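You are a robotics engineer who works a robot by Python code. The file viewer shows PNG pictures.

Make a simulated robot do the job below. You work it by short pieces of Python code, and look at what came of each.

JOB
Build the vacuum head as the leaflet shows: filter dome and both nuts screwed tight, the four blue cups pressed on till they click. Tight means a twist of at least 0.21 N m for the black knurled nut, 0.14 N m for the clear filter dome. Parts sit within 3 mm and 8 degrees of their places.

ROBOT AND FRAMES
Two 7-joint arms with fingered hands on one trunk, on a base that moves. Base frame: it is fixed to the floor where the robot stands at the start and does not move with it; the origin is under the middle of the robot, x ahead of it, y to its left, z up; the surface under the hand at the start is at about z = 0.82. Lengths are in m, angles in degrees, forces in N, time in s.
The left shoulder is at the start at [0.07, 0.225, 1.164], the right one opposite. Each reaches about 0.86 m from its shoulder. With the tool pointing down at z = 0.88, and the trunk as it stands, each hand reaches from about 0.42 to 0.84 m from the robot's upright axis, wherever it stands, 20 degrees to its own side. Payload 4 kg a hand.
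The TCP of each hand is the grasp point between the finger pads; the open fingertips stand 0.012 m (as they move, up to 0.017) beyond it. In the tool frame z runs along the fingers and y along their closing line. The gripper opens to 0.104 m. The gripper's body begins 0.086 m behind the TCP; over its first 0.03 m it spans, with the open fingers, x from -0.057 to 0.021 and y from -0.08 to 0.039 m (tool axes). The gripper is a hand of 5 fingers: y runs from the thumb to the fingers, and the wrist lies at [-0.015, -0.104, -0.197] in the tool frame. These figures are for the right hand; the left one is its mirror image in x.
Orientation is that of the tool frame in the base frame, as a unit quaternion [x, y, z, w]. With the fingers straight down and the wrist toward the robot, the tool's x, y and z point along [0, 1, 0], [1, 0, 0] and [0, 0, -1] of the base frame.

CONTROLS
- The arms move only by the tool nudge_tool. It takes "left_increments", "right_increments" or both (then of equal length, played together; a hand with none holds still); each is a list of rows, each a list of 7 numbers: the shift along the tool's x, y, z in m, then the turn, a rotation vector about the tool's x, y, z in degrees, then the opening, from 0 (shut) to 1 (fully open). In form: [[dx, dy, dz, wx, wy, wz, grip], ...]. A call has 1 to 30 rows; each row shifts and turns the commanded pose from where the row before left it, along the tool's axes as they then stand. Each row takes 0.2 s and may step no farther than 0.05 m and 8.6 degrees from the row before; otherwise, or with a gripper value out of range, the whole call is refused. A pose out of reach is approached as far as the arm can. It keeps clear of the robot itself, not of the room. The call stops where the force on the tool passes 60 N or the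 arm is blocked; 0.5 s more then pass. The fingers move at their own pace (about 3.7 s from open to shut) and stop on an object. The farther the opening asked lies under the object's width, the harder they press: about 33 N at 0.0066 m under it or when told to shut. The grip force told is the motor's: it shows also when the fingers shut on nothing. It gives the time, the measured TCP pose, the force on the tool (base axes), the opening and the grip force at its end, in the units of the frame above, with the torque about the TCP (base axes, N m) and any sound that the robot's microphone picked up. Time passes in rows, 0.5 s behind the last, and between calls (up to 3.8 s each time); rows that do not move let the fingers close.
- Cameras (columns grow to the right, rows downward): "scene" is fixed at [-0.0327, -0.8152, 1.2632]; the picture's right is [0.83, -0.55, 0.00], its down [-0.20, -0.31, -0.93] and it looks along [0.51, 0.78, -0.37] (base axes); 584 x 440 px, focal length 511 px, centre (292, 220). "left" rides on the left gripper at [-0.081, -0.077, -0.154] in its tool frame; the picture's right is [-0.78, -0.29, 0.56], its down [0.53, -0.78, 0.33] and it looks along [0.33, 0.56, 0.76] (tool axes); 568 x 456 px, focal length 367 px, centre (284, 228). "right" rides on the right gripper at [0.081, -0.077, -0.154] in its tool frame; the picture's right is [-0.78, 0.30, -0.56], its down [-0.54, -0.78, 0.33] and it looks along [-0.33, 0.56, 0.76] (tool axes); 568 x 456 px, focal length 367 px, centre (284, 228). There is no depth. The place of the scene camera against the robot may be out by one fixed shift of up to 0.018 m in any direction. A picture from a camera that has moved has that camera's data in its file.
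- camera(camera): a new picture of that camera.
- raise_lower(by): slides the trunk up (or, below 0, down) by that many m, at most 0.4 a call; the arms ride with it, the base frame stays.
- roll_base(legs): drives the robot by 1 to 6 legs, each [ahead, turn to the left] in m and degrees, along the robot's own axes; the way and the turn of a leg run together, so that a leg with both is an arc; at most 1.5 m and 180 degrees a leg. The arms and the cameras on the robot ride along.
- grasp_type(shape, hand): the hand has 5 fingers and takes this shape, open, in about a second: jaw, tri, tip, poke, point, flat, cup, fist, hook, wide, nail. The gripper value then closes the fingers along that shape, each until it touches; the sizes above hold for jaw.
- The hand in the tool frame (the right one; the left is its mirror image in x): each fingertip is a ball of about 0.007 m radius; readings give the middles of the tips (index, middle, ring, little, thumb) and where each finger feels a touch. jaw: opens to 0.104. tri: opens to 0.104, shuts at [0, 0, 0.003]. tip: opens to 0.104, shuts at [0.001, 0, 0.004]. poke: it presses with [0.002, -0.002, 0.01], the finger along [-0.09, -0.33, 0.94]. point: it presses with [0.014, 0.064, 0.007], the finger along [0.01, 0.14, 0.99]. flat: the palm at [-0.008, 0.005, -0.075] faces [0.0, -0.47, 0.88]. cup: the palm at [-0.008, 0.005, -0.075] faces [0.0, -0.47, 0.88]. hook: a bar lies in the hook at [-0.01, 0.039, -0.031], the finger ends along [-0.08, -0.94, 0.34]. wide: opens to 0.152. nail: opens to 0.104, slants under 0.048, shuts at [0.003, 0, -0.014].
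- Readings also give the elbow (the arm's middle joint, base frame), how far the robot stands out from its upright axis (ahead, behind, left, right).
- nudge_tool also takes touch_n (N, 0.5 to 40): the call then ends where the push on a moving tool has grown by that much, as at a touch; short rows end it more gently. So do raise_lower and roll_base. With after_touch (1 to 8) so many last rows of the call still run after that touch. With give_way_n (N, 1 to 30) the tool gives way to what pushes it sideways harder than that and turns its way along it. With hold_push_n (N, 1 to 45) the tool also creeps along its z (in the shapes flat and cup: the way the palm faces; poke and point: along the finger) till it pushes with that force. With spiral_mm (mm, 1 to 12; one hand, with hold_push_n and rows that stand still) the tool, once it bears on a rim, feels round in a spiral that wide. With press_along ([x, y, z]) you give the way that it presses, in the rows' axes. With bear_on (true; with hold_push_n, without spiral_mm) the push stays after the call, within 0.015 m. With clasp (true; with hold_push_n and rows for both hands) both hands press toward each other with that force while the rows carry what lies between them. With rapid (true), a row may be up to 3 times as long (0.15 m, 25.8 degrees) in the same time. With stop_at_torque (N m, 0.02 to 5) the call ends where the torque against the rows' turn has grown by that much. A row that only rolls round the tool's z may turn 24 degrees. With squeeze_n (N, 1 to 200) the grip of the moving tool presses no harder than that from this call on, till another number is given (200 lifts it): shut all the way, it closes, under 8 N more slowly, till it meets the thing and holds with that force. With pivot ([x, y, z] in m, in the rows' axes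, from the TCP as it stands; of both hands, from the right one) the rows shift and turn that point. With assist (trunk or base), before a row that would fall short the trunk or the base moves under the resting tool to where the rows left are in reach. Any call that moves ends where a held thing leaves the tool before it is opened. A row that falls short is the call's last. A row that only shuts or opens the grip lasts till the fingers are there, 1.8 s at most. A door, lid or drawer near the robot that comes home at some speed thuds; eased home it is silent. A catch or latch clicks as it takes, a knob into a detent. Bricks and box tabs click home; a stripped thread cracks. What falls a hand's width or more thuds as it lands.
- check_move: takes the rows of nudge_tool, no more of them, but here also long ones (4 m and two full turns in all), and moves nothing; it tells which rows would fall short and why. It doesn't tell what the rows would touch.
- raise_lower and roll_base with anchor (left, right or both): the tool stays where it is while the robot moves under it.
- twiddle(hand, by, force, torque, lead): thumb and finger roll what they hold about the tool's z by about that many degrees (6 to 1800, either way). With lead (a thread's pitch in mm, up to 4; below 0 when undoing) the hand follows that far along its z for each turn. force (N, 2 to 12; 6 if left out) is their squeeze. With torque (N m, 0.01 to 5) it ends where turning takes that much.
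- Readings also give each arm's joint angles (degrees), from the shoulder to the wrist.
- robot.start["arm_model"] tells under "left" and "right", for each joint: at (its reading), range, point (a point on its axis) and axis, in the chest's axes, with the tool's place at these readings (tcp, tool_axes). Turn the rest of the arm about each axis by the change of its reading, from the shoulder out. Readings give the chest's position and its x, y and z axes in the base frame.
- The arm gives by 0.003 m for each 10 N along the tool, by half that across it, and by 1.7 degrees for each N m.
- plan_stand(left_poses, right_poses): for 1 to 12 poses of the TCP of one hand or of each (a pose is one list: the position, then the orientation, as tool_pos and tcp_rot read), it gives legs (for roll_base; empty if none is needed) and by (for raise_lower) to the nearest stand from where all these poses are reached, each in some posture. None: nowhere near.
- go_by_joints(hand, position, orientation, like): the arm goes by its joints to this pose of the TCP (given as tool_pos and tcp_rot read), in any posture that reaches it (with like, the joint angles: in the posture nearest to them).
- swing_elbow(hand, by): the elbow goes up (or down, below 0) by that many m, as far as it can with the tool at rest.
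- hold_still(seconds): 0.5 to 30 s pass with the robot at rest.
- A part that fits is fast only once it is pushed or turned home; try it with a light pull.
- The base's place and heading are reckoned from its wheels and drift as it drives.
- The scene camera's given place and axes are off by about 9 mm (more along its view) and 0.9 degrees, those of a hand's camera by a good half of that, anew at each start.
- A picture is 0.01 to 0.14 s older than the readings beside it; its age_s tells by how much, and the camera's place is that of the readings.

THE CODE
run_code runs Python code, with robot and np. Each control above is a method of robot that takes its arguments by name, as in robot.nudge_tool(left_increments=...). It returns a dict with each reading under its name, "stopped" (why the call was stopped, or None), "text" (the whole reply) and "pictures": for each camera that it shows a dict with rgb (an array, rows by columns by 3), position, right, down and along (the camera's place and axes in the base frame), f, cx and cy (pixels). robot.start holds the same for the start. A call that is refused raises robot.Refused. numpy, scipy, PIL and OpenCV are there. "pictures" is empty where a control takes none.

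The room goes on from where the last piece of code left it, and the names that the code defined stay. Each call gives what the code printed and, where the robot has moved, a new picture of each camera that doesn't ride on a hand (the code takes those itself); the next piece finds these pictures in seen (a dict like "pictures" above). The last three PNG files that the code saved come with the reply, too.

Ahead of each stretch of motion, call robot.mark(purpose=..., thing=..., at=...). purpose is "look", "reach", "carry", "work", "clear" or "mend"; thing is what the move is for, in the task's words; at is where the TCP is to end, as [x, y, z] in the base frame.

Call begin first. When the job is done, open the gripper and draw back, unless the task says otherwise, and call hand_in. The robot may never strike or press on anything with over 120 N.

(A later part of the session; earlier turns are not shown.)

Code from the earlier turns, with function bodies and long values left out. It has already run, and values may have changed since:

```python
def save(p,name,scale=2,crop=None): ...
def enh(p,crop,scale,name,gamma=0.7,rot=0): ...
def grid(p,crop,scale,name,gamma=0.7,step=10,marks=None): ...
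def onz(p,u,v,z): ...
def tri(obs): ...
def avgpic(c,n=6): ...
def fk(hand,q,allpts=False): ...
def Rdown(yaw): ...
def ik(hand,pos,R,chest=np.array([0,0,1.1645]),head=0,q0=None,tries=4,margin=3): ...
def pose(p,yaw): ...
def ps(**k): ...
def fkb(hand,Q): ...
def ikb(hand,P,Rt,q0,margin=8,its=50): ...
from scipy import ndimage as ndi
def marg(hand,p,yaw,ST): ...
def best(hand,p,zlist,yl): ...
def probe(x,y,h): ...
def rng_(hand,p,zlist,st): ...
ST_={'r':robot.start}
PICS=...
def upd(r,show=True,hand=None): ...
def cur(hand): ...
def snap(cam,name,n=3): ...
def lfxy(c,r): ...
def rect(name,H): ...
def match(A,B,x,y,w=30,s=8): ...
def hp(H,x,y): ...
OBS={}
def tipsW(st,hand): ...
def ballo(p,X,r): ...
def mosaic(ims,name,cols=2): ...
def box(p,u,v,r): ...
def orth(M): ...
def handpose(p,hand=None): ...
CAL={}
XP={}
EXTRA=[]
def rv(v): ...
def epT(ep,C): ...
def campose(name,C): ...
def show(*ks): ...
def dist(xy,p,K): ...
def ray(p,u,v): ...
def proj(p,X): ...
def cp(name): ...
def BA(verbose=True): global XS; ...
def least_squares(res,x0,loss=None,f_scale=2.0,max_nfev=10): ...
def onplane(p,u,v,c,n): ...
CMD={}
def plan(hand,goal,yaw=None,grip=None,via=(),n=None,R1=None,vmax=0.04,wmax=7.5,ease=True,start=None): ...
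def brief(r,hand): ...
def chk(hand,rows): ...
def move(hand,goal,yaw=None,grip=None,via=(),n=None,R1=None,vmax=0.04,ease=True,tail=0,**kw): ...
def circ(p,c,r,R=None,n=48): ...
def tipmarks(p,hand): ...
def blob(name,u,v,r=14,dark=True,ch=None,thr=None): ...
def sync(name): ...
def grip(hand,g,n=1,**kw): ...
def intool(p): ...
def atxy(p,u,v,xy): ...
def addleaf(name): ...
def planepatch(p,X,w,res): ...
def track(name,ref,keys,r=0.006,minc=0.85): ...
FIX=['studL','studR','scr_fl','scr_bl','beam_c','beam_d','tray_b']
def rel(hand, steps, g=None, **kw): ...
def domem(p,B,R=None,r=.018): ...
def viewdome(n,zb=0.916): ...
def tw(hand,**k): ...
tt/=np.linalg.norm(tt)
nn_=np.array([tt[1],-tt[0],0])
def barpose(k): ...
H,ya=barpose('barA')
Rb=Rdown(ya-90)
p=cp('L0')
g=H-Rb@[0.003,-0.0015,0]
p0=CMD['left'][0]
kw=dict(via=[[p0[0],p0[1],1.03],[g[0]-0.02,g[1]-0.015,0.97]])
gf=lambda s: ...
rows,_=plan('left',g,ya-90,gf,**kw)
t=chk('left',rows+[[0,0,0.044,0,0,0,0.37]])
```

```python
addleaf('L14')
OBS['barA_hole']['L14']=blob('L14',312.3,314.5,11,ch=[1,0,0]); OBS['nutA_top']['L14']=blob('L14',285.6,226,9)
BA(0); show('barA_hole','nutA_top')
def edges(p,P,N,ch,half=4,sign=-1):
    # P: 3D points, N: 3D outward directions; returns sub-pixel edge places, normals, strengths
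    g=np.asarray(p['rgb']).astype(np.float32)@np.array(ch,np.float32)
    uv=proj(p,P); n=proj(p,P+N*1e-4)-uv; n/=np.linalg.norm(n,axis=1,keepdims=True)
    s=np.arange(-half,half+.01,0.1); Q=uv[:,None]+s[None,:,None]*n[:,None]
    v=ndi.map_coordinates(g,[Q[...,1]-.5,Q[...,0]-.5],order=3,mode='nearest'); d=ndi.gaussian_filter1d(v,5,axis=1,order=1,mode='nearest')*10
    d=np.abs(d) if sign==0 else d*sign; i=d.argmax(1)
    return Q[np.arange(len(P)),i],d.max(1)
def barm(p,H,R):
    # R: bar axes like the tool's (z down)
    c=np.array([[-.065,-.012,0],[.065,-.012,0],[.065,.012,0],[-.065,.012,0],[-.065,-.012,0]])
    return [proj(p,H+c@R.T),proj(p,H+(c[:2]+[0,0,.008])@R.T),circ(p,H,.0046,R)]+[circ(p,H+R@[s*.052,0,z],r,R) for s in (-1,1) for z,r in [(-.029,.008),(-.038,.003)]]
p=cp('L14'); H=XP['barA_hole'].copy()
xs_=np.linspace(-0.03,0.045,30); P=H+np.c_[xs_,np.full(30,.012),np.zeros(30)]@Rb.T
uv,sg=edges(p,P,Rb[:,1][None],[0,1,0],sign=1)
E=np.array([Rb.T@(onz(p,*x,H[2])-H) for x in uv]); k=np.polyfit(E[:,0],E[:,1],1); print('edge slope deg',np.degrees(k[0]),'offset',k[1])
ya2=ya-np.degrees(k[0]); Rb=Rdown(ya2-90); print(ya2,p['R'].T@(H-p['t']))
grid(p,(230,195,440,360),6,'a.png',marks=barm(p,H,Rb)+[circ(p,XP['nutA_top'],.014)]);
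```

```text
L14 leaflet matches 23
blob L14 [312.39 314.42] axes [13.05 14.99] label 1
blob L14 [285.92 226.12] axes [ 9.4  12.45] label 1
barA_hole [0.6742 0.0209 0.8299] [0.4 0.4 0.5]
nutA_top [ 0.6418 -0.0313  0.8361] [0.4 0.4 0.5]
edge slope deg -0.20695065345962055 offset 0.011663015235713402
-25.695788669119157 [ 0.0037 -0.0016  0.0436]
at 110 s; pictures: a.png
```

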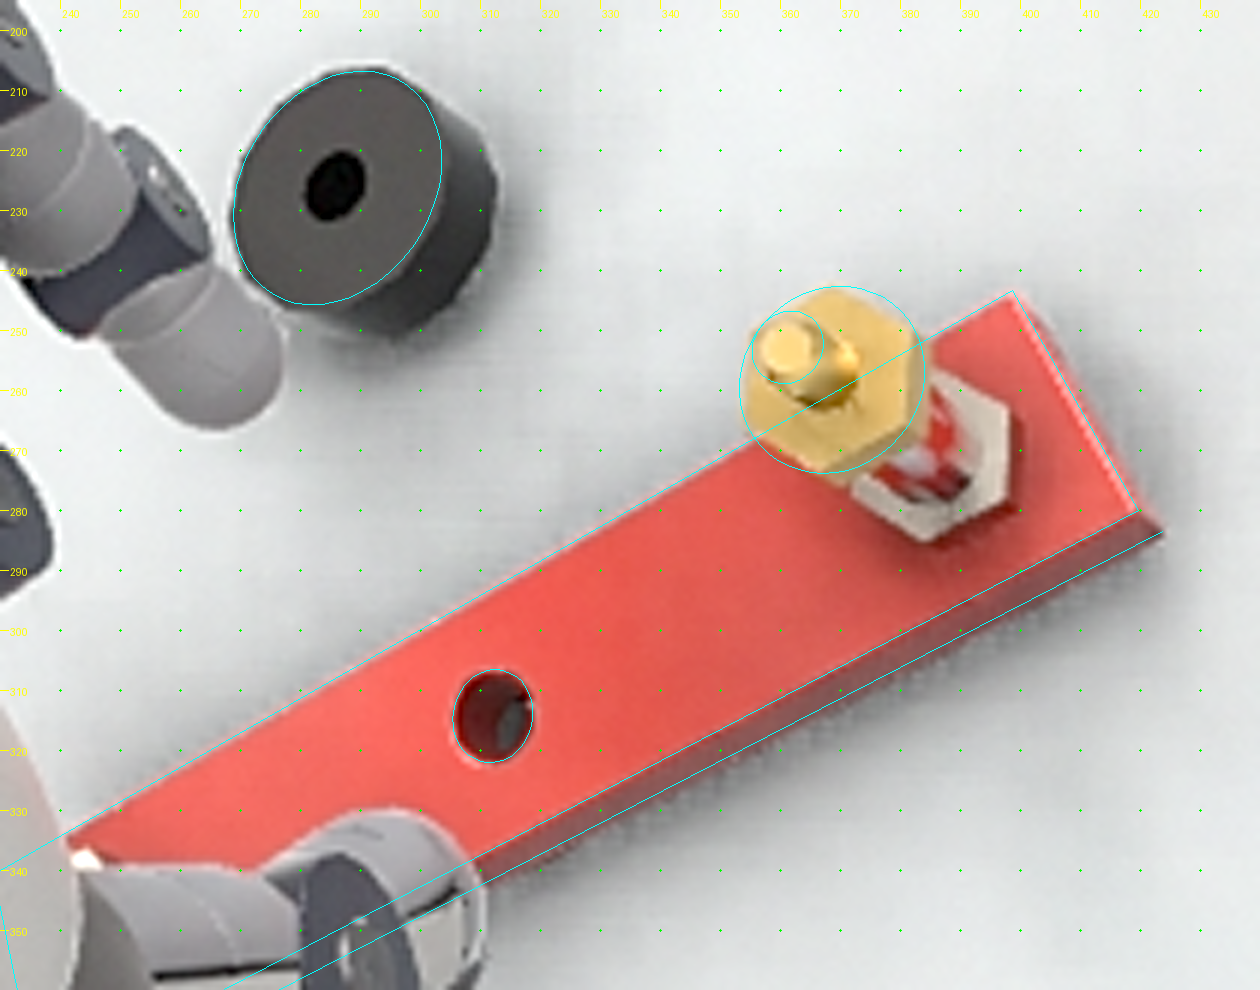

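```python
sync('L14'); p0=CMD['left'][0]; g=H-Rb@[0.002,-0.002,0]; d=g-p0; print(d)
rel('left',[[d[0]/3,d[1]/3,-0.005]]*3+[[0,0,-0.005]]*4+[[0,0,-0.0012]]*10,touch_n=3)
snap('left','L15');snap('scene','S15'); addleaf('L15'); track('L15','L14',['barA_hole','nutA_top'],r=0.007); BA(0)
p=cp('L15'); print(p['t'],'hole in tool',p['R'].T@(XP['barA_hole']-p['t']))
a=grid(p,(200,180,420,360),4,None,marks=barm(p,H,Rb)); b=grid(PICS['S15'],(310,180,390,250),10,None); mosaic([a,b],'a.png')
```

```text
cmd - est (mm) [ 0.2 -0.8  1.4] rot [-0.02 -0.44 -0.23]
[ 0.0011 -0.0011 -0.0437]
t=113.4 left pos [0.6726 0.0194 0.8308] yaw -115.5 zax [-0.006  0.001 -1.   ] F [-0.2, 0.3, 0.4] T [-0.01, 0.0, 0.0] w 0.0402 gf 0.1
   tips [0.0006, 0.0252, 0.0042] [0.0, -0.0271, 0.0025] q [53.7, 43.0, -42.4, 57.1, 94.4, -88.6, -84.3] chest z 1.1644
    left_touch: [-, -, -, -, [-0.0031, -0.031, 0.0119]]
    left joints allow a turn about the tool's z of: [60.0, -170.0]
    stopped in row 16 (left hand): the force on the tool changed by as much as was asked; the commanded pose now lies on the row's line, as far along as the tool got
   STOPPED: stopped in row 16 (left hand): the force on the tool changed by as much as was asked; the commanded pose now lies on the row's line, as far along as the tool got
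L15 leaflet matches 11
tracked [('barA_hole', 0.97, [0.9, -0.4]), ('nutA_top', 0.91, [0.8, -0.3])]
[0.6715 0.0199 0.8319] hole in tool [ 0.0022 -0.0021  0.0019]
at 113 s; pictures: scene, a.png
```

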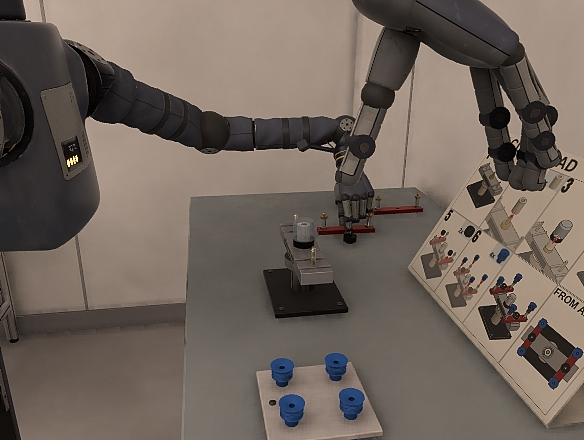

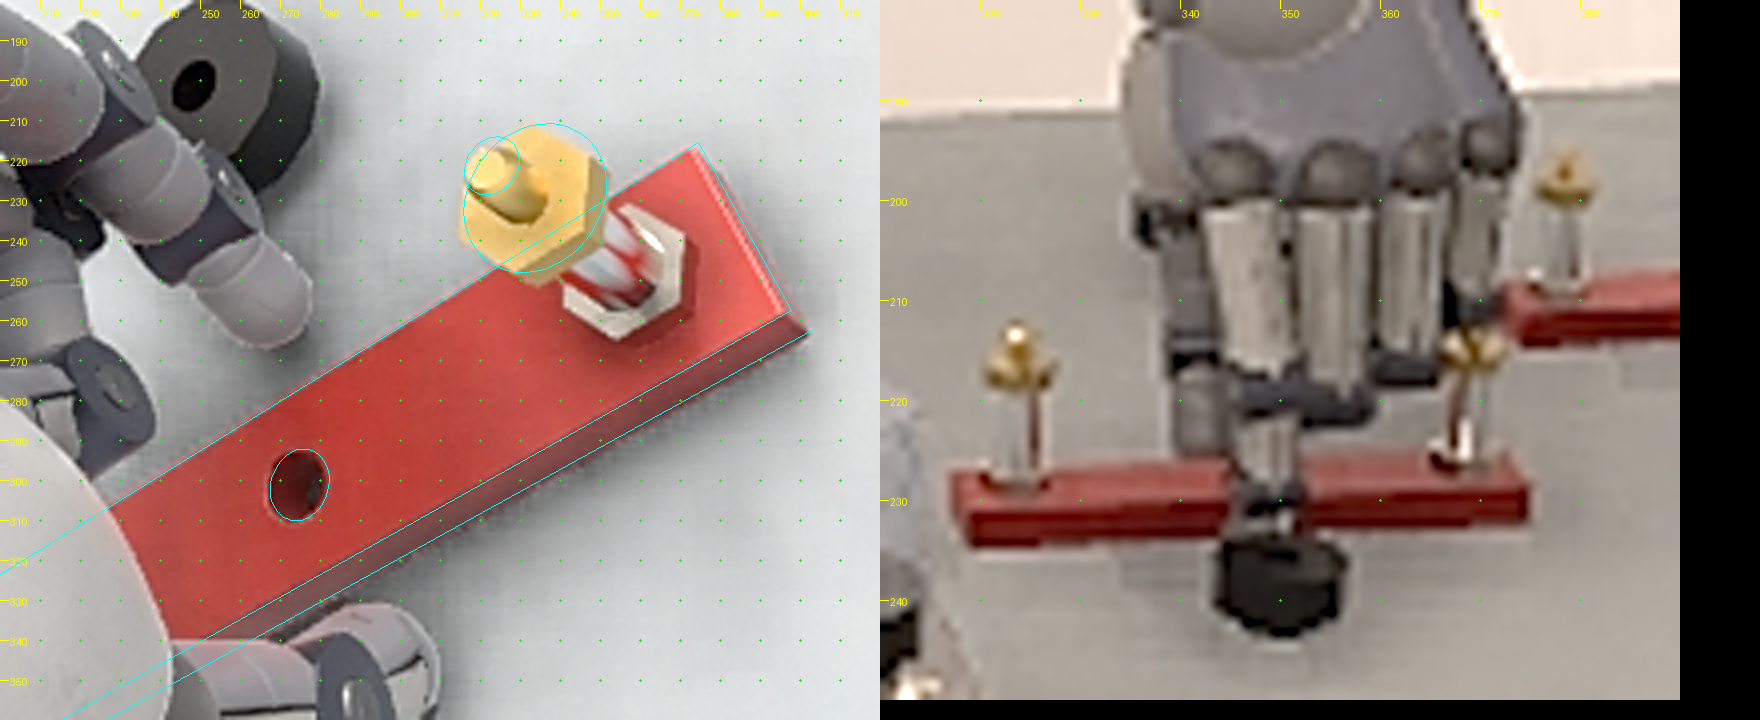

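```python
grip('left',0,1,squeeze_n=14)
snap('left','L16');snap('scene','S16'); CAL[('n','L16')]=CAL[('n','L15')]; PICS['L16']['hp']=PICS['L15']['hp']
p=cp('L16')
a=grid(p,(200,180,420,360),4,None,marks=barm(p,H,Rb)); b=grid(PICS['S16'],(310,180,390,250),10,None); mosaic([a,b],'a.png')
```

```text
t=115.3 left pos [0.6727 0.0192 0.8308] yaw -115.5 zax [-0.006 -0.001 -1.   ] F [0.8, -0.3, 2.2] T [0.0, 0.03, -0.02] w 0.0197 gf 13.6
   tips [-0.0001, 0.0138, 0.0042] [0.0007, -0.0192, 0.0026] q [53.7, 43.0, -42.3, 57.0, 94.4, -88.6, -84.4] chest z 1.1645
    left_mean force: [-0.23, -0.41, 1.27]
    left_touch: [[-0.0003, 0.01, 0.0048], -, -, -, [-0.0001, -0.0135, 0.0027]]
    right_mean force: [-0.01, -0.14, -0.08]
    left joints allow a turn about the tool's z of: [60.0, -170.0]
at 115 s; pictures: scene, a.png
```

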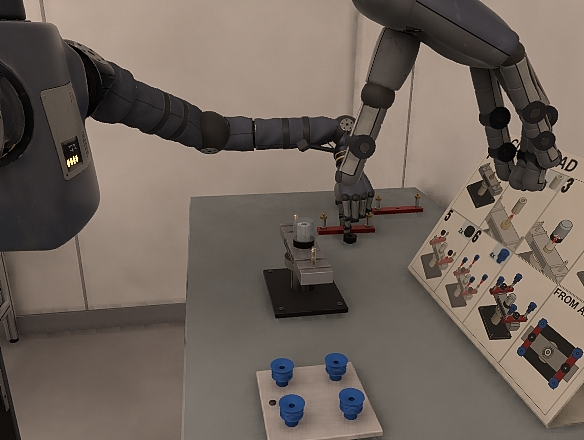

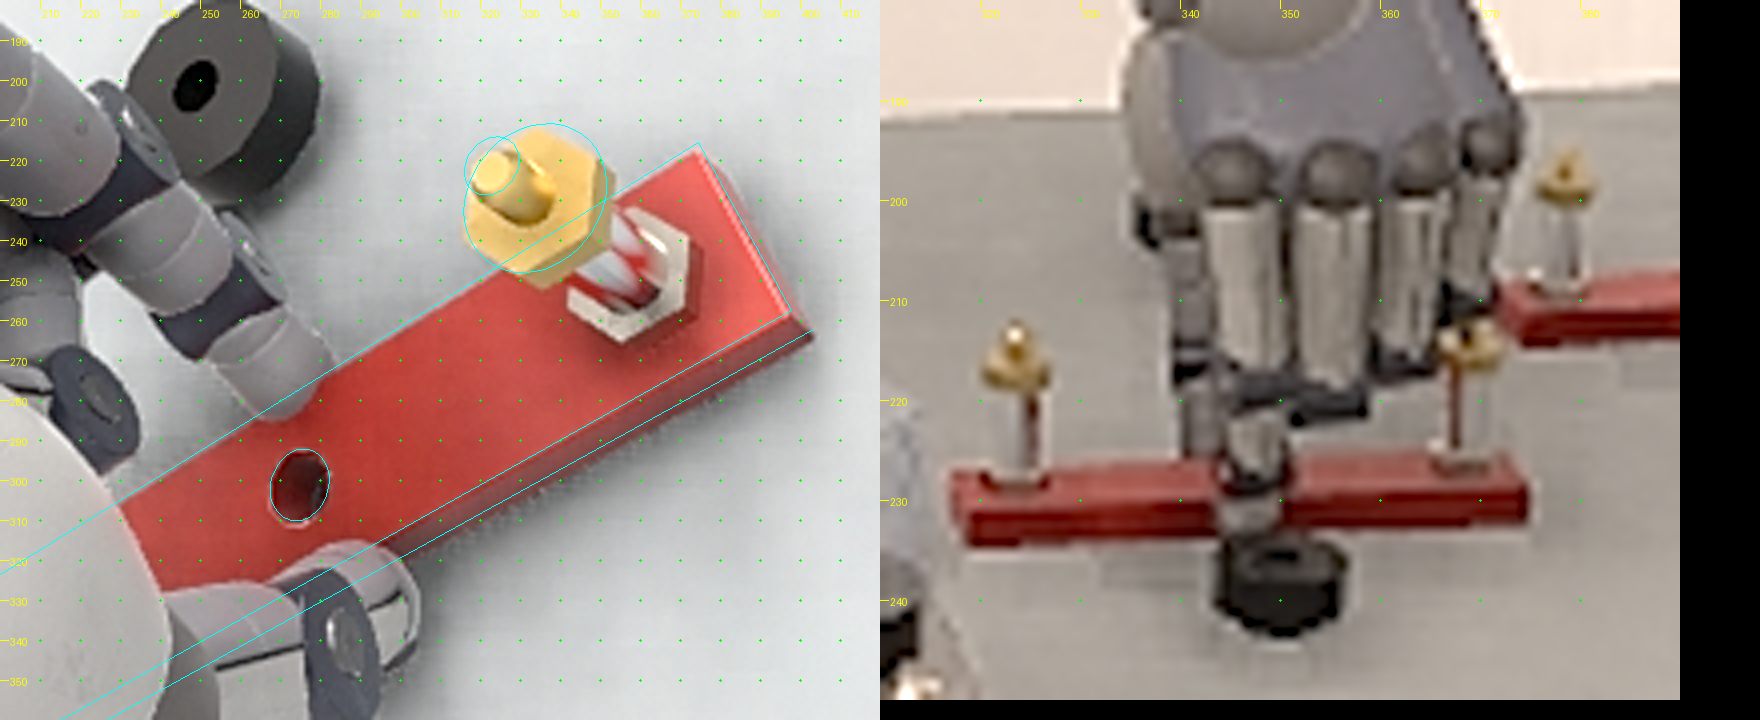

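```python
sR=XP['studR']
robot.mark(purpose='carry',thing='near red bar',at=[float(sR[0]),float(sR[1]),0.922])
rel('left',[[0,0,0.003],[0,0,0.006],[0,0,0.008],[0,0,0.008]])
snap('left','L17');snap('scene','S17')
q=intool(cp('L17')); offB=np.array([0.0022,-0.0025,0.0019])
a=grid(q,(200,180,420,360),4,None,marks=barm(q,offB,np.eye(3))); b=grid(PICS['S17'],(310,175,390,245),10,None); mosaic([a,b],'a.png')
```

```text
t=116.6 left pos [0.6716 0.0203 0.8572] yaw -115.5 zax [-0.006  0.001 -1.   ] F [-1.0, 0.4, -1.9] T [0.01, 0.01, -0.02] w 0.0195 gf 14.1
   tips [-0.0001, 0.0138, 0.0042] [0.0007, -0.0192, 0.0026] q [55.2, 44.1, -41.6, 59.4, 94.7, -90.7, -81.8] chest z 1.1645
    left_touch: [[0.0003, 0.0101, 0.0033], -, -, -, [0.0, -0.0148, 0.0028]]
    left joints allow a turn about the tool's z of: [90.0, -240.0]
at 117 s; pictures: scene, a.png
```

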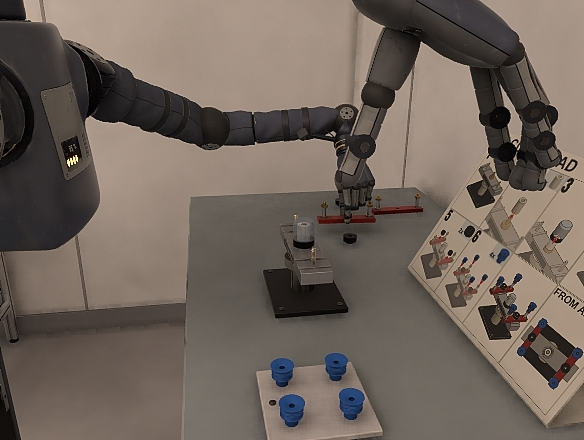

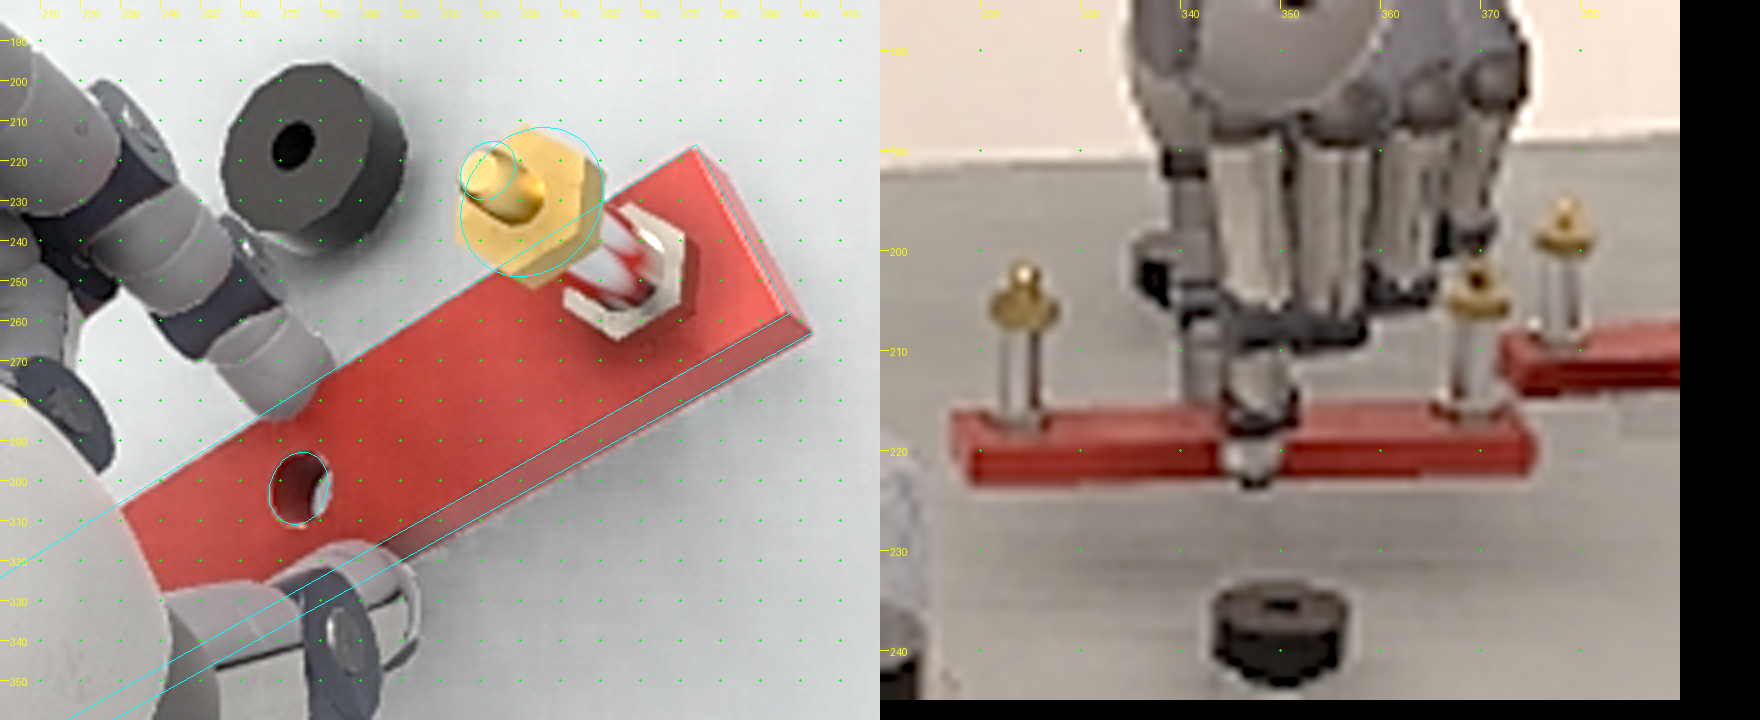

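```python
def pathpts(hand,rows):
    p,R=CMD.get(hand) or cur(hand); out=[]
    for r in rows: p=p+R@np.array(r[:3]); R=R@rv(np.radians(r[3:6])); out.append(p)
    return np.array(out)
YB=np.degrees(np.arctan2(tt[1],tt[0]))-180
offB=np.array([0.0020,-0.0026,0.0019])
g=XP['studR']+[0,0,0.008+0.006]-Rdown(YB)@offB
kw=dict(via=[[0.67,0.02,0.95],[0.52,-0.14,1.0],[g[0],g[1],1.0]],vmax=0.035)
rows,_=plan('left',g,YB,0,**kw); t=chk('left',rows+[[0,0,0.032,0,0,0,0]]); print(t.split('\n')[0]); PP=pathpts('left',rows)
print(np.c_[(PP-XP['spigot'])@nn_,(PP-XP['spigot'])@tt,PP[:,2]][-9:])
if t.startswith('every'):
    move('left',g,YB,0,**kw); snap('left','L18');snap('scene','S18'); addleaf('L18'); track('L18','L13',FIX); BA(0)
    p=cp('L18'); save(p,'a.png',1.5); Hh=p['t']+p['R']@offB; R=p['R']; print('est',p['t'],'to stud',XP['studR']-Hh,'yaw',np.degrees(np.arctan2(R[1,1],R[0,1])),YB)
    a=grid(p,(200,180,420,360),4,None,marks=barm(p,Hh,R)); p=cp('S18'); b=grid(p,(260,200,370,290),8,None,marks=barm(p,Hh,R)); mosaic([a,b],'b.png')
```

```text
every row is in reach
[[ 0.093   0.1059  0.9861]
 [ 0.0802  0.0746  0.9918]
 [ 0.0664  0.0436  0.9962]
 [ 0.0512  0.013   0.9991]
 [ 0.0343 -0.0168  1.    ]
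 [ 0.0168 -0.0462  0.9978]
 [ 0.0008 -0.0732  0.986 ]
 [-0.002  -0.0778  0.9644]
 [-0.002  -0.0778  0.9529]]
t=120.3 left pos [ 0.396  -0.2274  0.9516] yaw -114.1 zax [ 0.003 -0.005 -1.   ] F [-0.7, -0.5, -0.8] T [0.01, -0.07, -0.03] w 0.0195 gf 14.4
   tips [-0.0001, 0.0138, 0.0042] [0.0007, -0.0192, 0.0026] q [59.3, 25.0, -54.7, 107.1, 77.6, -80.6, -16.0] chest z 1.1646
    left_touch: [[-0.0007, 0.0106, 0.004], -, -, -, [-0.0002, -0.0146, 0.0032]]
    left joints allow a turn about the tool's z of: [160.0, -170.0]
   off goal (mm) [-0.3 -0.2 -1.3]
L18 leaflet matches 0
tracked [('scr_fl', 0.98, [1.5, -0.7]), ('tray_b', 0.98, [1.5, -1.0])]
est [ 0.3955 -0.2271  0.9518] to stud [ 0.0009 -0.0004 -0.0128] yaw -114.1722065931118 -114.06341000603321
at 120 s; pictures: scene, a.png, b.png
```

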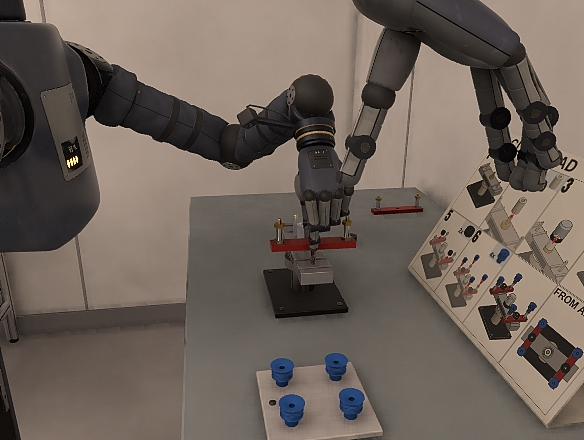

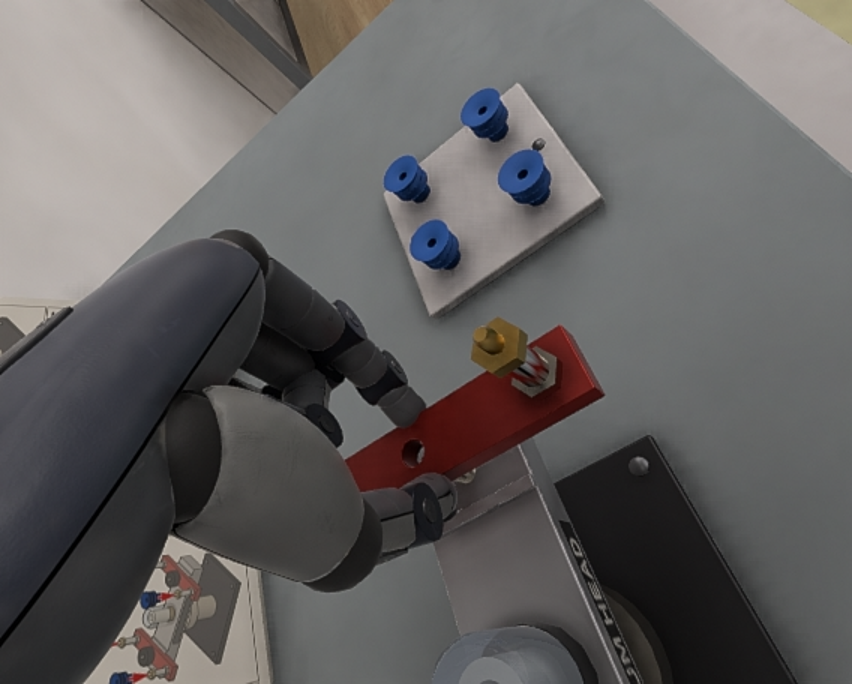

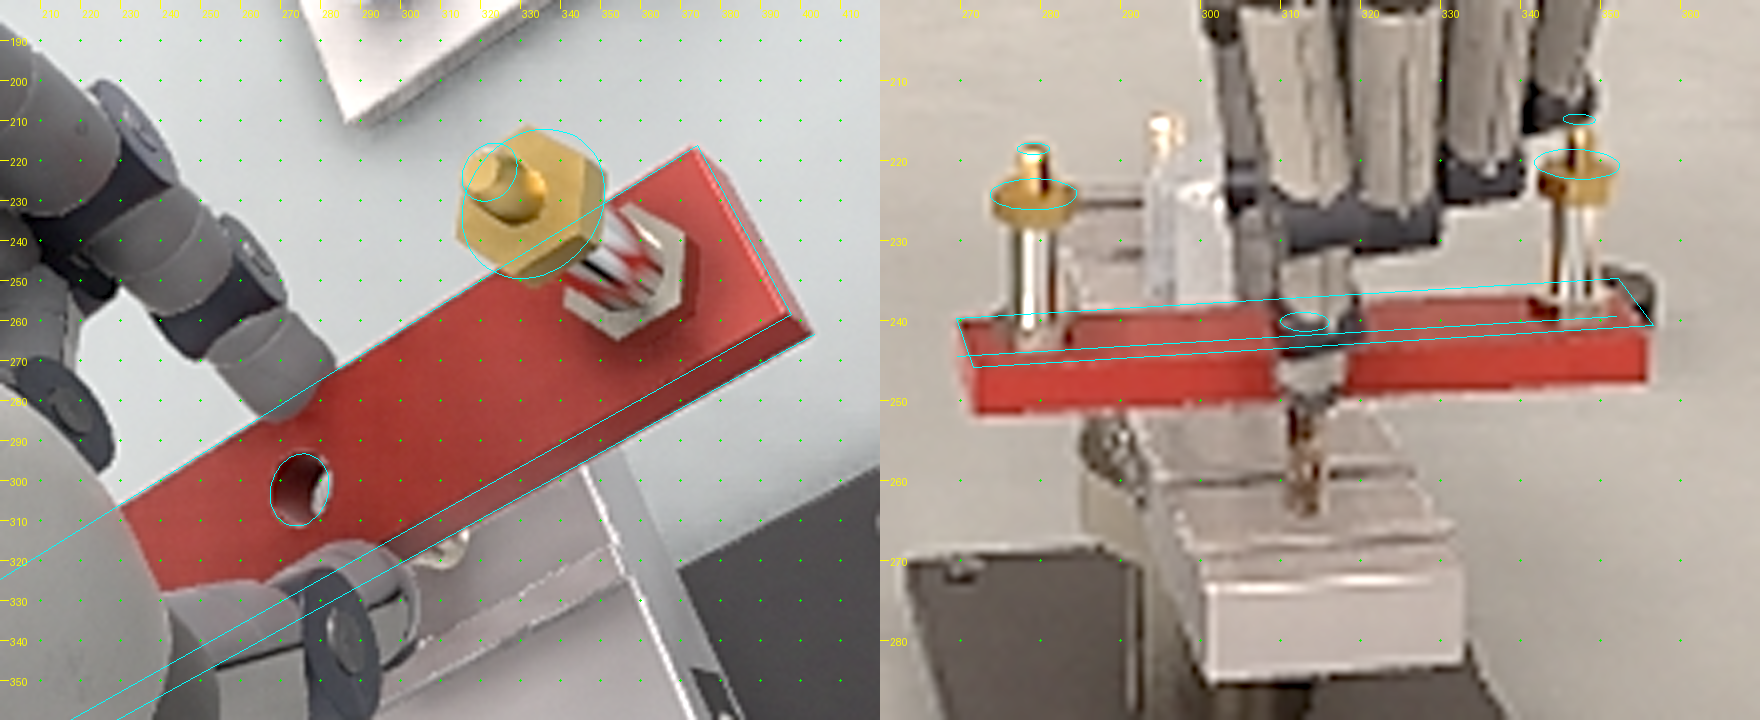

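```python
cupS={'cup_fl':(282.1,367.5),'cup_bl':(336.2,362.2),'cup_fr':(291.8,405.5),'cup_br':(351.5,398.8)}
cupL={'cup_fl':(348.3,116),'cup_bl':(288.7,162),'cup_fr':(321.7,73.7),'cup_br':(268.7,117.7)}
for k in cupS: OBS[k]={'S0':blob('S0',*cupS[k],4,ch=[0,0,1]),'L18':blob('L18',*cupL[k],6,ch=[0,0,1])}
OBS['cup_bl']['L10']=blob('L10',515.3,57,7,ch=[0,0,1])
BA(0)
track('L13','L18',list(cupS),r=0.007)
EXTRA.append(lambda D:[(D['cup_fl'][2]-D[k][2])/2e-4 for k in ['cup_bl','cup_fr','cup_br']])
BA(1); show(*cupS,'studR','studL','spigot')
p=cp('L18'); Hh=p['t']+p['R']@offB; R=p['R']; print('est',p['t'],'to stud',XP['studR']-Hh,'yaw',np.degrees(np.arctan2(R[1,1],R[0,1])),YB)
ZB=0.910
def fixm(p,k):
    s=XP[k].copy(); s[2]=ZB; m=[circ(p,s,.004),circ(p,XP[k],.004)]
    for a in (-.017,-.013,.013,.017): m.append(proj(p,np.array([s+a*tt+b*nn_+[0,0,.002] for b in (-.0245,.0245)])))
    m.append(proj(p,np.array([s+a*tt-.0245*nn_ for a in (-.03,.03)]))); return m
grid(p,(250,270,380,370),9,'a.png',marks=fixm(p,'studR')+[circ(p,Hh,.0046),circ(p,Hh-[0,0,.008],.0046)]);
```

```text
blob S0 [281.96 367.71] axes [3.09 5.53] label 1
blob L18 [348.54 116.09] axes [5.16 7.76] label 1
blob S0 [336.15 362.38] axes [3.11 5.43] label 1
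blob L18 [288.   161.79] axes [4.65 6.84] label 1
blob S0 [291.75 405.77] axes [4.02 6.02] label 1
blob L18 [321.78  73.6 ] axes [4.03 6.87] label 1
blob S0 [351.37 399.  ] axes [3.89 6.09] label 1
blob L18 [268.74 117.39] axes [3.67 6.11] label 1
blob L10 [515.65  56.77] axes [ 6.36 10.51] label 1
tracked [('cup_fl', 0.99, [-0.1, -0.0]), ('cup_bl', 0.99, [-0.1, 0.1]), ('cup_br', 0.99, [-0.1, 0.2])]
L1 rms 0.13 [('plate_fr', [0.0, 1.0])]
cost 64.82567765096265
scene [  1.4  16.3 -11.1   5.7 -17.7  -9.3] +- [0.7 0.6 0.6 0.7 0.9 0.7]
left [ -4.4  -1.3   2.4  -1.3  -2.  -10.1] +- [0.3 0.3 0.4 0.8 0.9 0.9]
right [-1.2  6.4  0.6  4.6 -9.4  0. ] +- [0.6 0.6 0.5 1.5 1.3 1.6]
('K', 'scene') [ 0. -0.  0.  0.] +- [0. 0. 0. 0.]
('K', 'left') [-0.  0. -0.  0.] +- [0. 0. 0. 0.]
('K', 'right') [ 0.  0.  0. -0.] +- [0. 0. 0. 0.]
('ep', 0) [-0.5  0.5 -3.9] +- [0.6 0.9 1.3]
cup_fl [ 0.2614 -0.3508  0.8522] [0.5 0.6 0.4]
cup_bl [ 0.3253 -0.3792  0.8521] [0.4 0.5 0.4]
cup_fr [ 0.233  -0.4147  0.8522] [0.6 0.6 0.5]
cup_br [ 0.2968 -0.4431  0.8522] [0.5 0.6 0.4]
studR [ 0.3992 -0.2259  0.9371] [0.4 0.4 0.5]
studL [ 0.4604 -0.0887  0.937 ] [0.5 0.4 0.5]
spigot [ 0.4298 -0.1573  0.9376] [0.4 0.3 0.6]
est [ 0.3954 -0.227   0.9517] to stud [ 0.001  -0.0004 -0.0128] yaw -114.18389922934233 -114.06341000603321
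at 120 s; pictures: a.png
```

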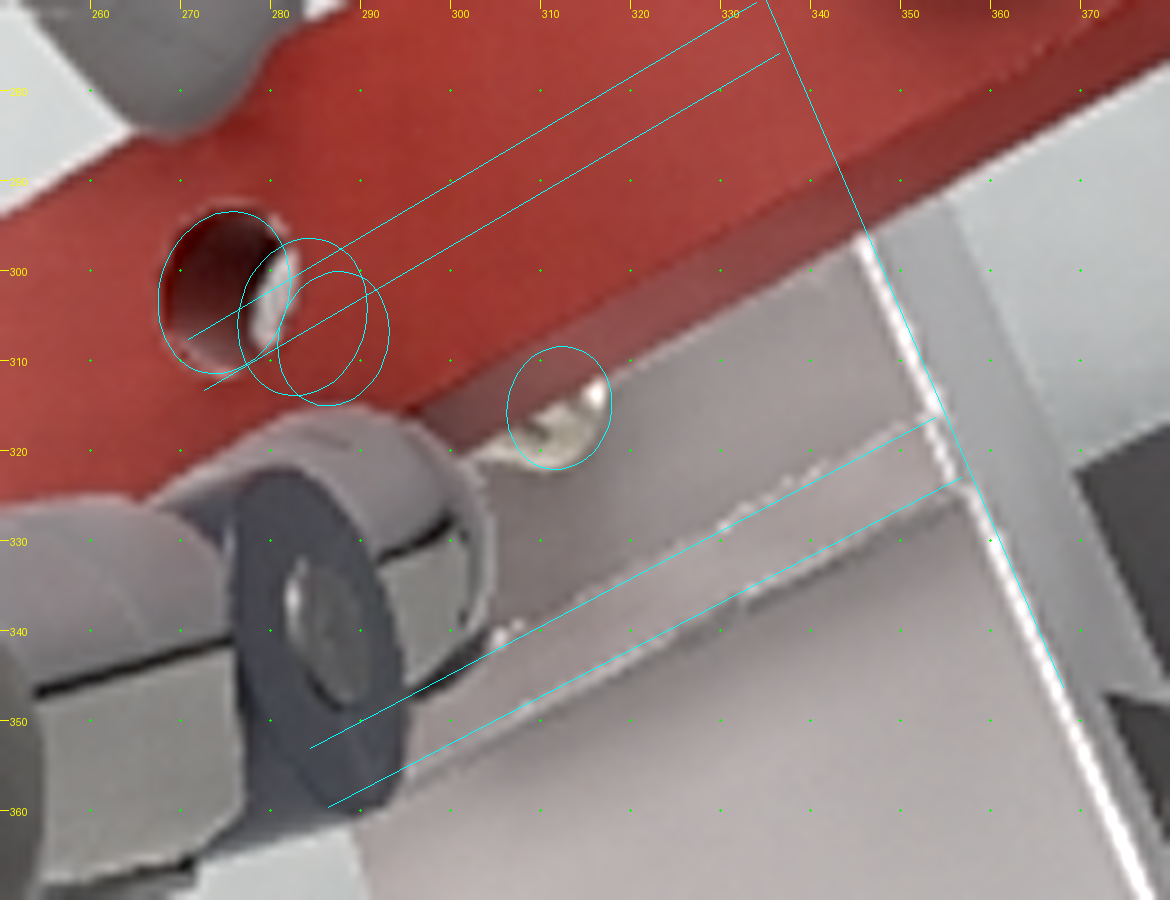

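```python
sync('L18')
rel('left',[[0.0008,0,-0.001]]+[[0,0,-0.0015]]*4+[[0,0,-0.004]]*4+[[0,0,-0.0012]]*9,touch_n=3.5)
def viewbar(n,k,ref,keys):
    snap('left',f'L{n}');snap('scene',f'S{n}'); addleaf(f'L{n}'); track(f'L{n}',ref,keys); BA(0)
    p=cp(f'L{n}'); Hh=XP[k].copy(); Hh[2]=ZB+.008; R=Rdown(YB); print('est',p['t'],'seat in tool',p['R'].T@(Hh-p['t']))
    a=grid(p,(200,180,420,360),4,None,marks=barm(p,Hh,R)); p=cp(f'S{n}'); b=grid(p,(255,195,370,290),8,None,marks=barm(p,Hh,R)); mosaic([a,b],'b.png')
viewbar(19,'studR','L18',FIX+list(cupS))
```

```text
cmd - est (mm) [ 0.9 -0.2  1.2] rot [0.19 0.19 0.12]
t=123.9 left pos [ 0.3944 -0.2267  0.9255] yaw -114.1 zax [ 0.003 -0.007 -1.   ] F [0.6, 0.2, -0.1] T [-0.04, 0.02, 0.0] w 0.0177 gf 14.4
   tips [-0.0003, 0.0146, 0.0044] [0.0007, -0.0192, 0.0026] q [56.5, 25.5, -56.0, 106.6, 75.5, -78.1, -18.0] chest z 1.1646
    left_touch: [[0.0, 0.0105, 0.0051], -, -, -, [-0.0004, -0.013, 0.0031]]
    left joints allow a turn about the tool's z of: [160.0, -170.0]
    stopped in row 16 (left hand): the force on the tool changed by as much as was asked; the commanded pose now lies on the row's line, as far along as the tool got
   STOPPED: stopped in row 16 (left hand): the force on the tool changed by as much as was asked; the commanded pose now lies on the row's line, as far along as the tool got
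L19 leaflet matches 0
tracked [('scr_fl', 0.99, [-1.3, 0.2]), ('tray_b', 0.98, [-1.4, -0.1]), ('cup_fl', 0.99, [-1.6, -0.1]), ('cup_bl', 0.99, [-1.4, -0.1]), ('cup_fr', 0.99, [-1.6, -0.3]), ('cup_br', 0.99, [-1.5, -0.4])]
est [ 0.3957 -0.2268  0.9251] seat in tool [ 0.0027 -0.0024  0.0071]
at 124 s; pictures: scene, b.png
```

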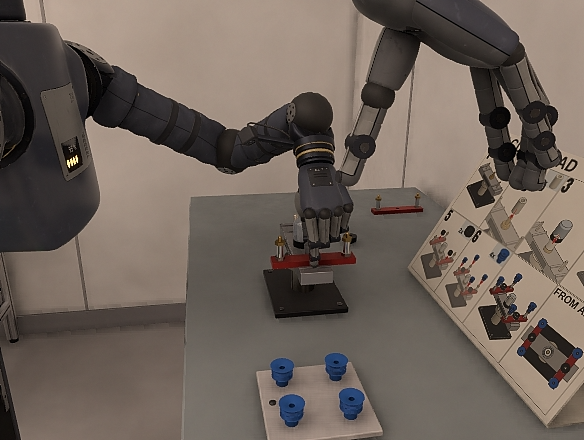

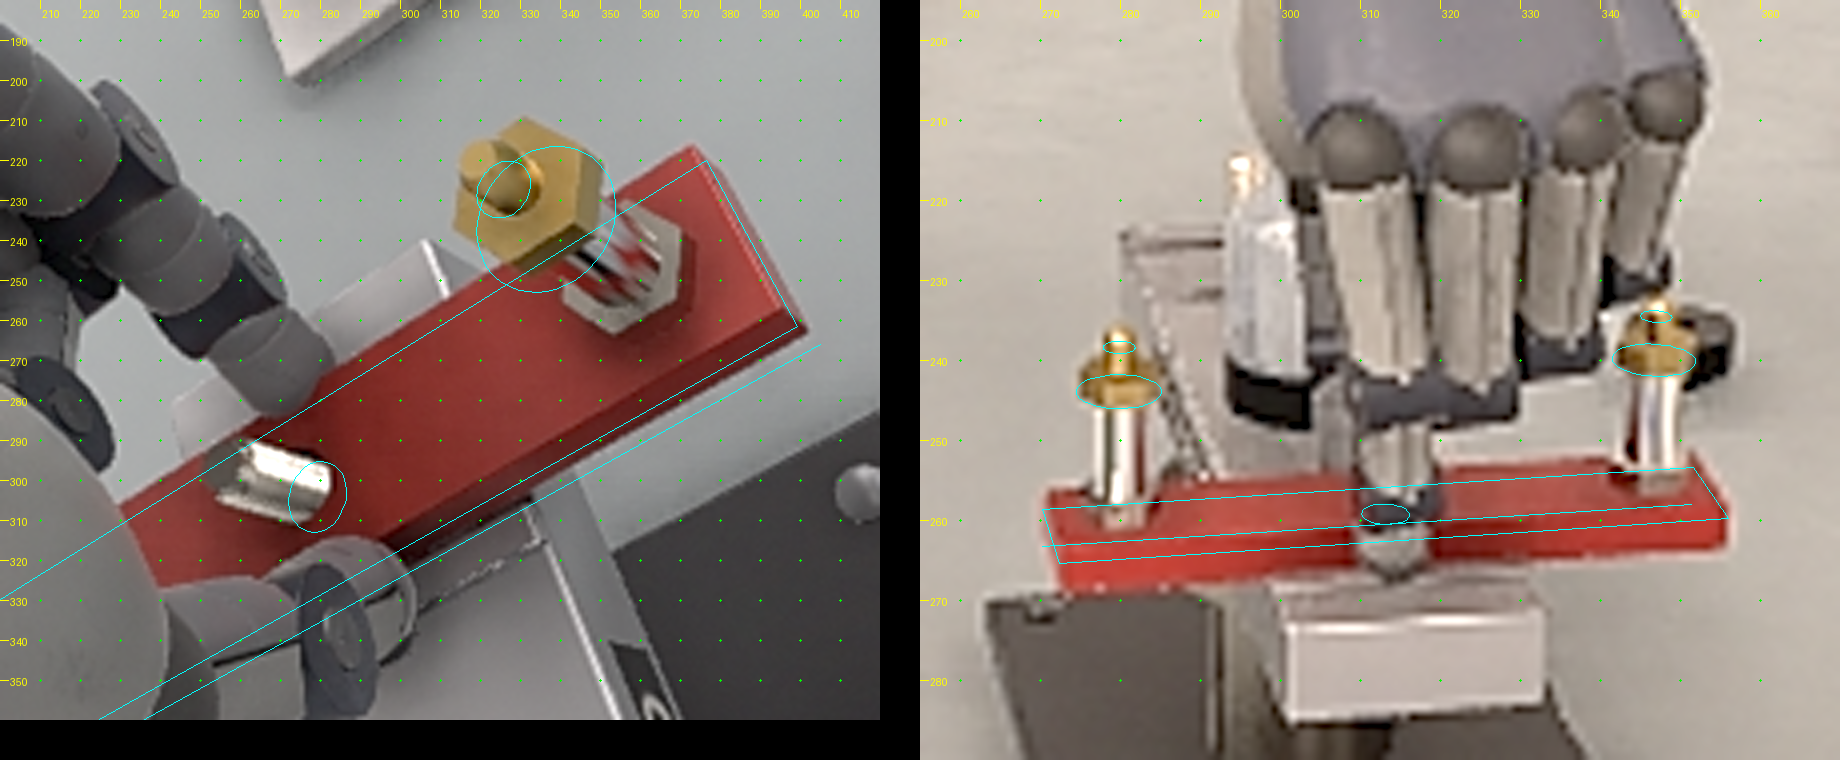

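```python
robot.mark(purpose='clear',thing='near red bar',at=[0.396,-0.227,0.98])
grip('left',0.36)
viewbar(20,'studR','L18',FIX+list(cupS))
```

```text
t=125.4 left pos [ 0.3945 -0.2263  0.9236] yaw -114.2 zax [ 0.005 -0.005 -1.   ] F [-0.3, -0.1, 0.6] T [0.01, -0.02, -0.04] w 0.0389 gf 0.0
   tips [0.0008, 0.0253, 0.0039] [0.0002, -0.0259, 0.0025] q [56.4, 25.6, -56.0, 106.7, 75.6, -78.2, -18.1] chest z 1.1646
    left_mean force: [0.1, -0.1, -0.01]
    right_mean force: [-0.14, 0.03, 0.33]
    left joints allow a turn about the tool's z of: [160.0, -170.0]
L20 leaflet matches 0
tracked [('scr_fl', 0.98, [-1.3, 0.1]), ('tray_b', 0.99, [-1.7, 0.5]), ('cup_fl', 0.99, [-1.1, 0.6]), ('cup_bl', 0.99, [-1.3, 0.7]), ('cup_fr', 0.99, [-1.1, 0.8]), ('cup_br', 0.99, [-1.3, 1.0])]
est [ 0.3953 -0.2265  0.9242] seat in tool [ 0.003  -0.0023  0.0062]
at 125 s; pictures: scene, b.png
```

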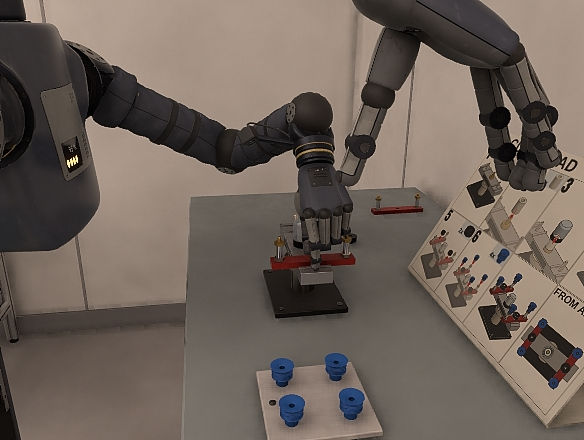

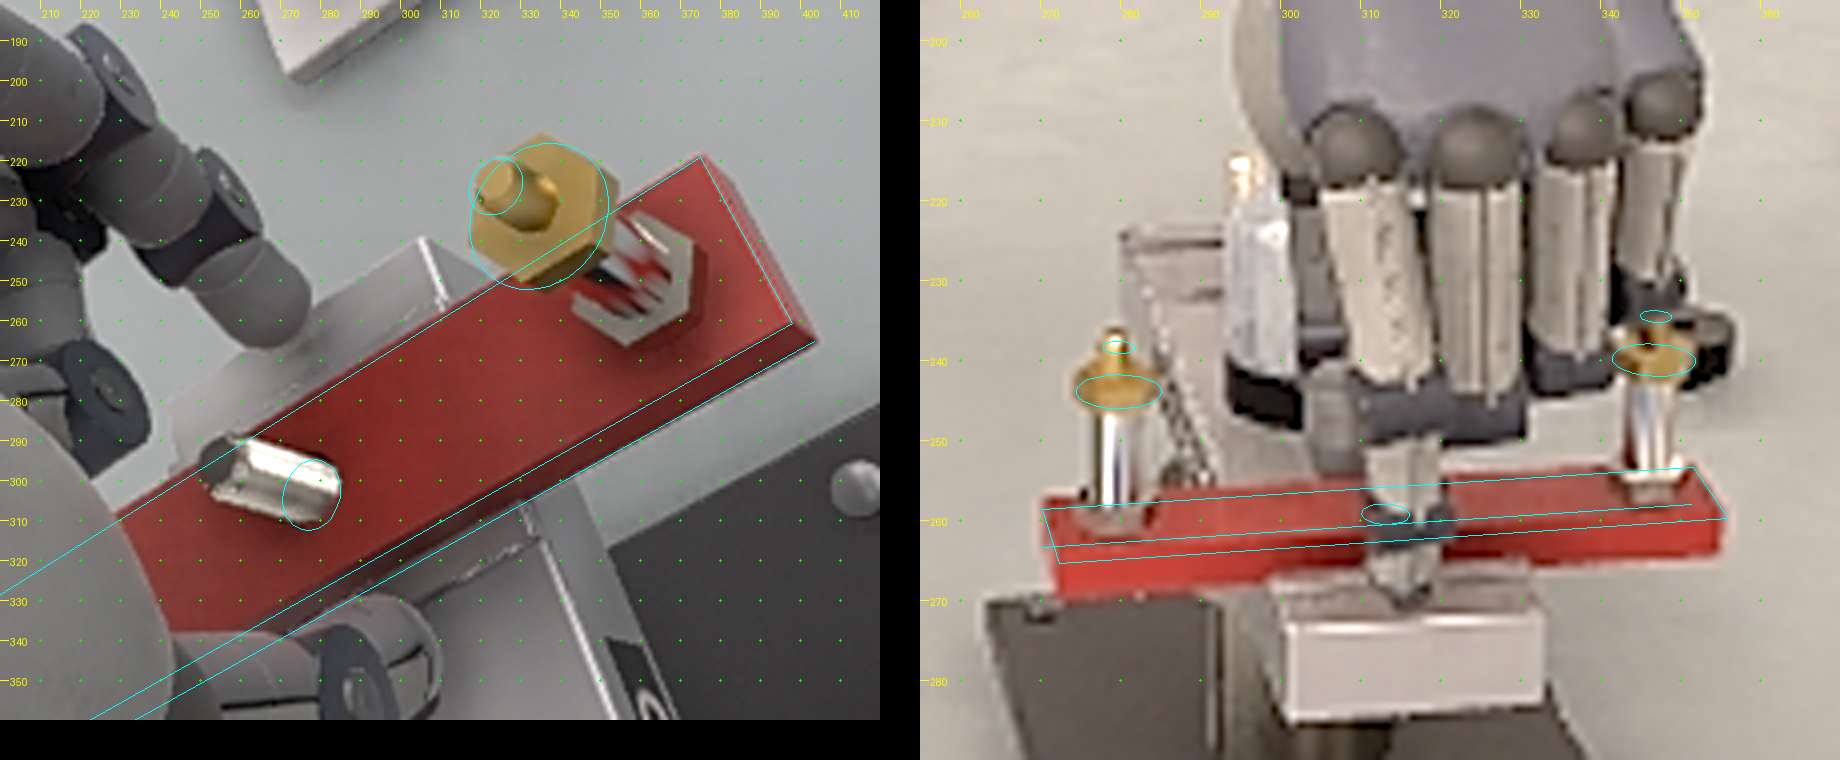

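```python
sync('L20'); p0=CMD['left'][0]
H,yb=barpose('barB'); Rb=Rdown(yb-90); print(H,yb)
hd=np.radians(ST_['r']['robot x, y, heading'][2]); fw=np.array([np.cos(hd),np.sin(hd),0]); print(ST_['r']['robot x, y, heading'])
for a in [0.14,0.16,0.18,0.2]:
    g=H-Rb@[0.002,-0.002,0]-a*fw; g[2]=0.895
    rows,_=plan('left',g,yb-90,0.37,via=[[p0[0],p0[1],1.03],[g[0]-0.03,g[1]-0.04,0.98]])
    print(a,len(rows),chk('left',rows+[[0,0,0.065,0,0,0,0.37]]).split('\n')[0],ik('left',[g[0],g[1],0.83],Rb,head=-28.4,q0=[53.7, 43.0, -42.3, 57.0, 94.4, -88.6, -84.4])[1].round())
PP=pathpts('left',rows); print(np.c_[(PP-XP['spigot'])@nn_,(PP-XP['spigot'])@tt,PP[:,2]][:7])
print(probe(0.225,-0.15,-30),probe(0.225,-0.075,-30),probe(0.15,-0.075,-30))
```

```text
cmd - est (mm) None rot None
[0.8697 0.0552 0.8298] -22.476429389381785
[-0.0026, 0.0007, -28.3]
0.14 17 left hand would fall short: row 18 (row 18: the arm is stretched; short by 0.012 m and 0.0 degrees; the last pose is in reach with the trunk moved by -0.05 m; with assist the robot looks for a place from which the rows are in reach) [  73.   34.  -46.    7.   88.  -95. -115.]
0.16 17 every row is in reach [  63.   43.  -43.   30.   93.  -95. -104.]
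0.18 17 every row is in reach [ 56.  48. -41.  41.  96. -94. -99.]
0.2 17 every row is in reach [ 51.  53. -39.  50.  98. -93. -96.]
[[-0.003  -0.0774  0.9371]
 [-0.0029 -0.0769  0.9628]
 [ 0.0008 -0.0626  0.9971]
 [ 0.0097 -0.0278  1.0102]
 [ 0.0192  0.0095  1.013 ]
 [ 0.0288  0.047   1.0124]
 [ 0.0383  0.0844  1.0098]]
None None None
at 125 s; pictures: scene
```

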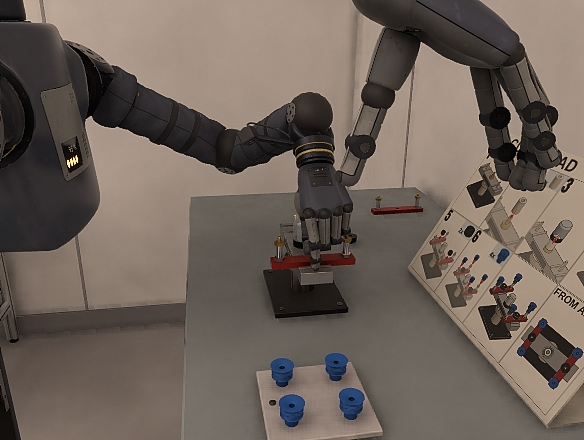

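```python
def room(a):
    x,y,h=a*fw[0],a*fw[1],np.degrees(hd); c,s=np.cos(hd),np.sin(hd)
    def W(px,py,yaw): return pose([x+c*px-s*py,y+s*px+c*py,1.0],yaw+h)
    A=[-25,0,50,100,130]; r=0.7
    return robot.plan_stand(left_poses=[W(0.07+r*np.cos(np.radians(b)),0.225+r*np.sin(np.radians(b)),b) for b in A],right_poses=[W(0.07+r*np.cos(np.radians(b)),-0.225-r*np.sin(np.radians(b)),-b) for b in A])['legs']
res_=[room(0.15),room(0.225)]; print(res_)
if all(res_):
    a=0.19; g=H-Rb@[0.002,-0.002,0]-a*fw; g[2]=0.895
    robot.mark(purpose='reach',thing='far red bar',at=[float(H[0]),float(H[1]),0.832])
    move('left',g,yb-90,0.37,via=[[p0[0],p0[1],1.03],[g[0]-0.03,g[1]-0.04,0.98]])
    snap('left','L21'); save(PICS['L21'],'a.png',1.5)
    r=upd(robot.roll_base(legs=[[a,0]]),False); EP=2; CMD.clear(); brief(r,'left'); print(r['robot x, y, heading'])
    snap('left','L22'); snap('scene','S22'); save(PICS['L22'],'b.png')
```

```text
[[[0.15, 0.0]], [[0.225, 0.0]]]
t=129.2 left pos [0.7019 0.1446 0.8967] yaw -112.6 zax [ 0. -0. -1.] F [-0.2, -0.4, 0.6] T [0.03, 0.04, 0.03] w 0.0395 gf 0.0
   tips [0.0008, 0.0253, 0.0039] [0.0006, -0.0274, 0.0025] q [57.7, 53.0, -37.0, 51.0, 96.2, -99.8, -91.3] chest z 1.1647
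    left joints allow a turn about the tool's z of: [40.0, -260.0]
   off goal (mm) [2.1 0.5 1.7]
t=131.4 left pos [0.8669 0.0528 0.8987] yaw -112.7 zax [-0.002  0.002 -1.   ] F [-0.4, 0.6, 0.7] T [0.0, -0.01, 0.01] w 0.0395 gf 0.1
   tips [0.0008, 0.0253, 0.0039] [0.0006, -0.0274, 0.0025] q [57.8, 53.0, -37.1, 51.1, 96.1, -99.9, -91.1] chest z 1.1641
[0.164, -0.091, -28.6]
at 131 s; pictures: scene, a.png, b.png
```

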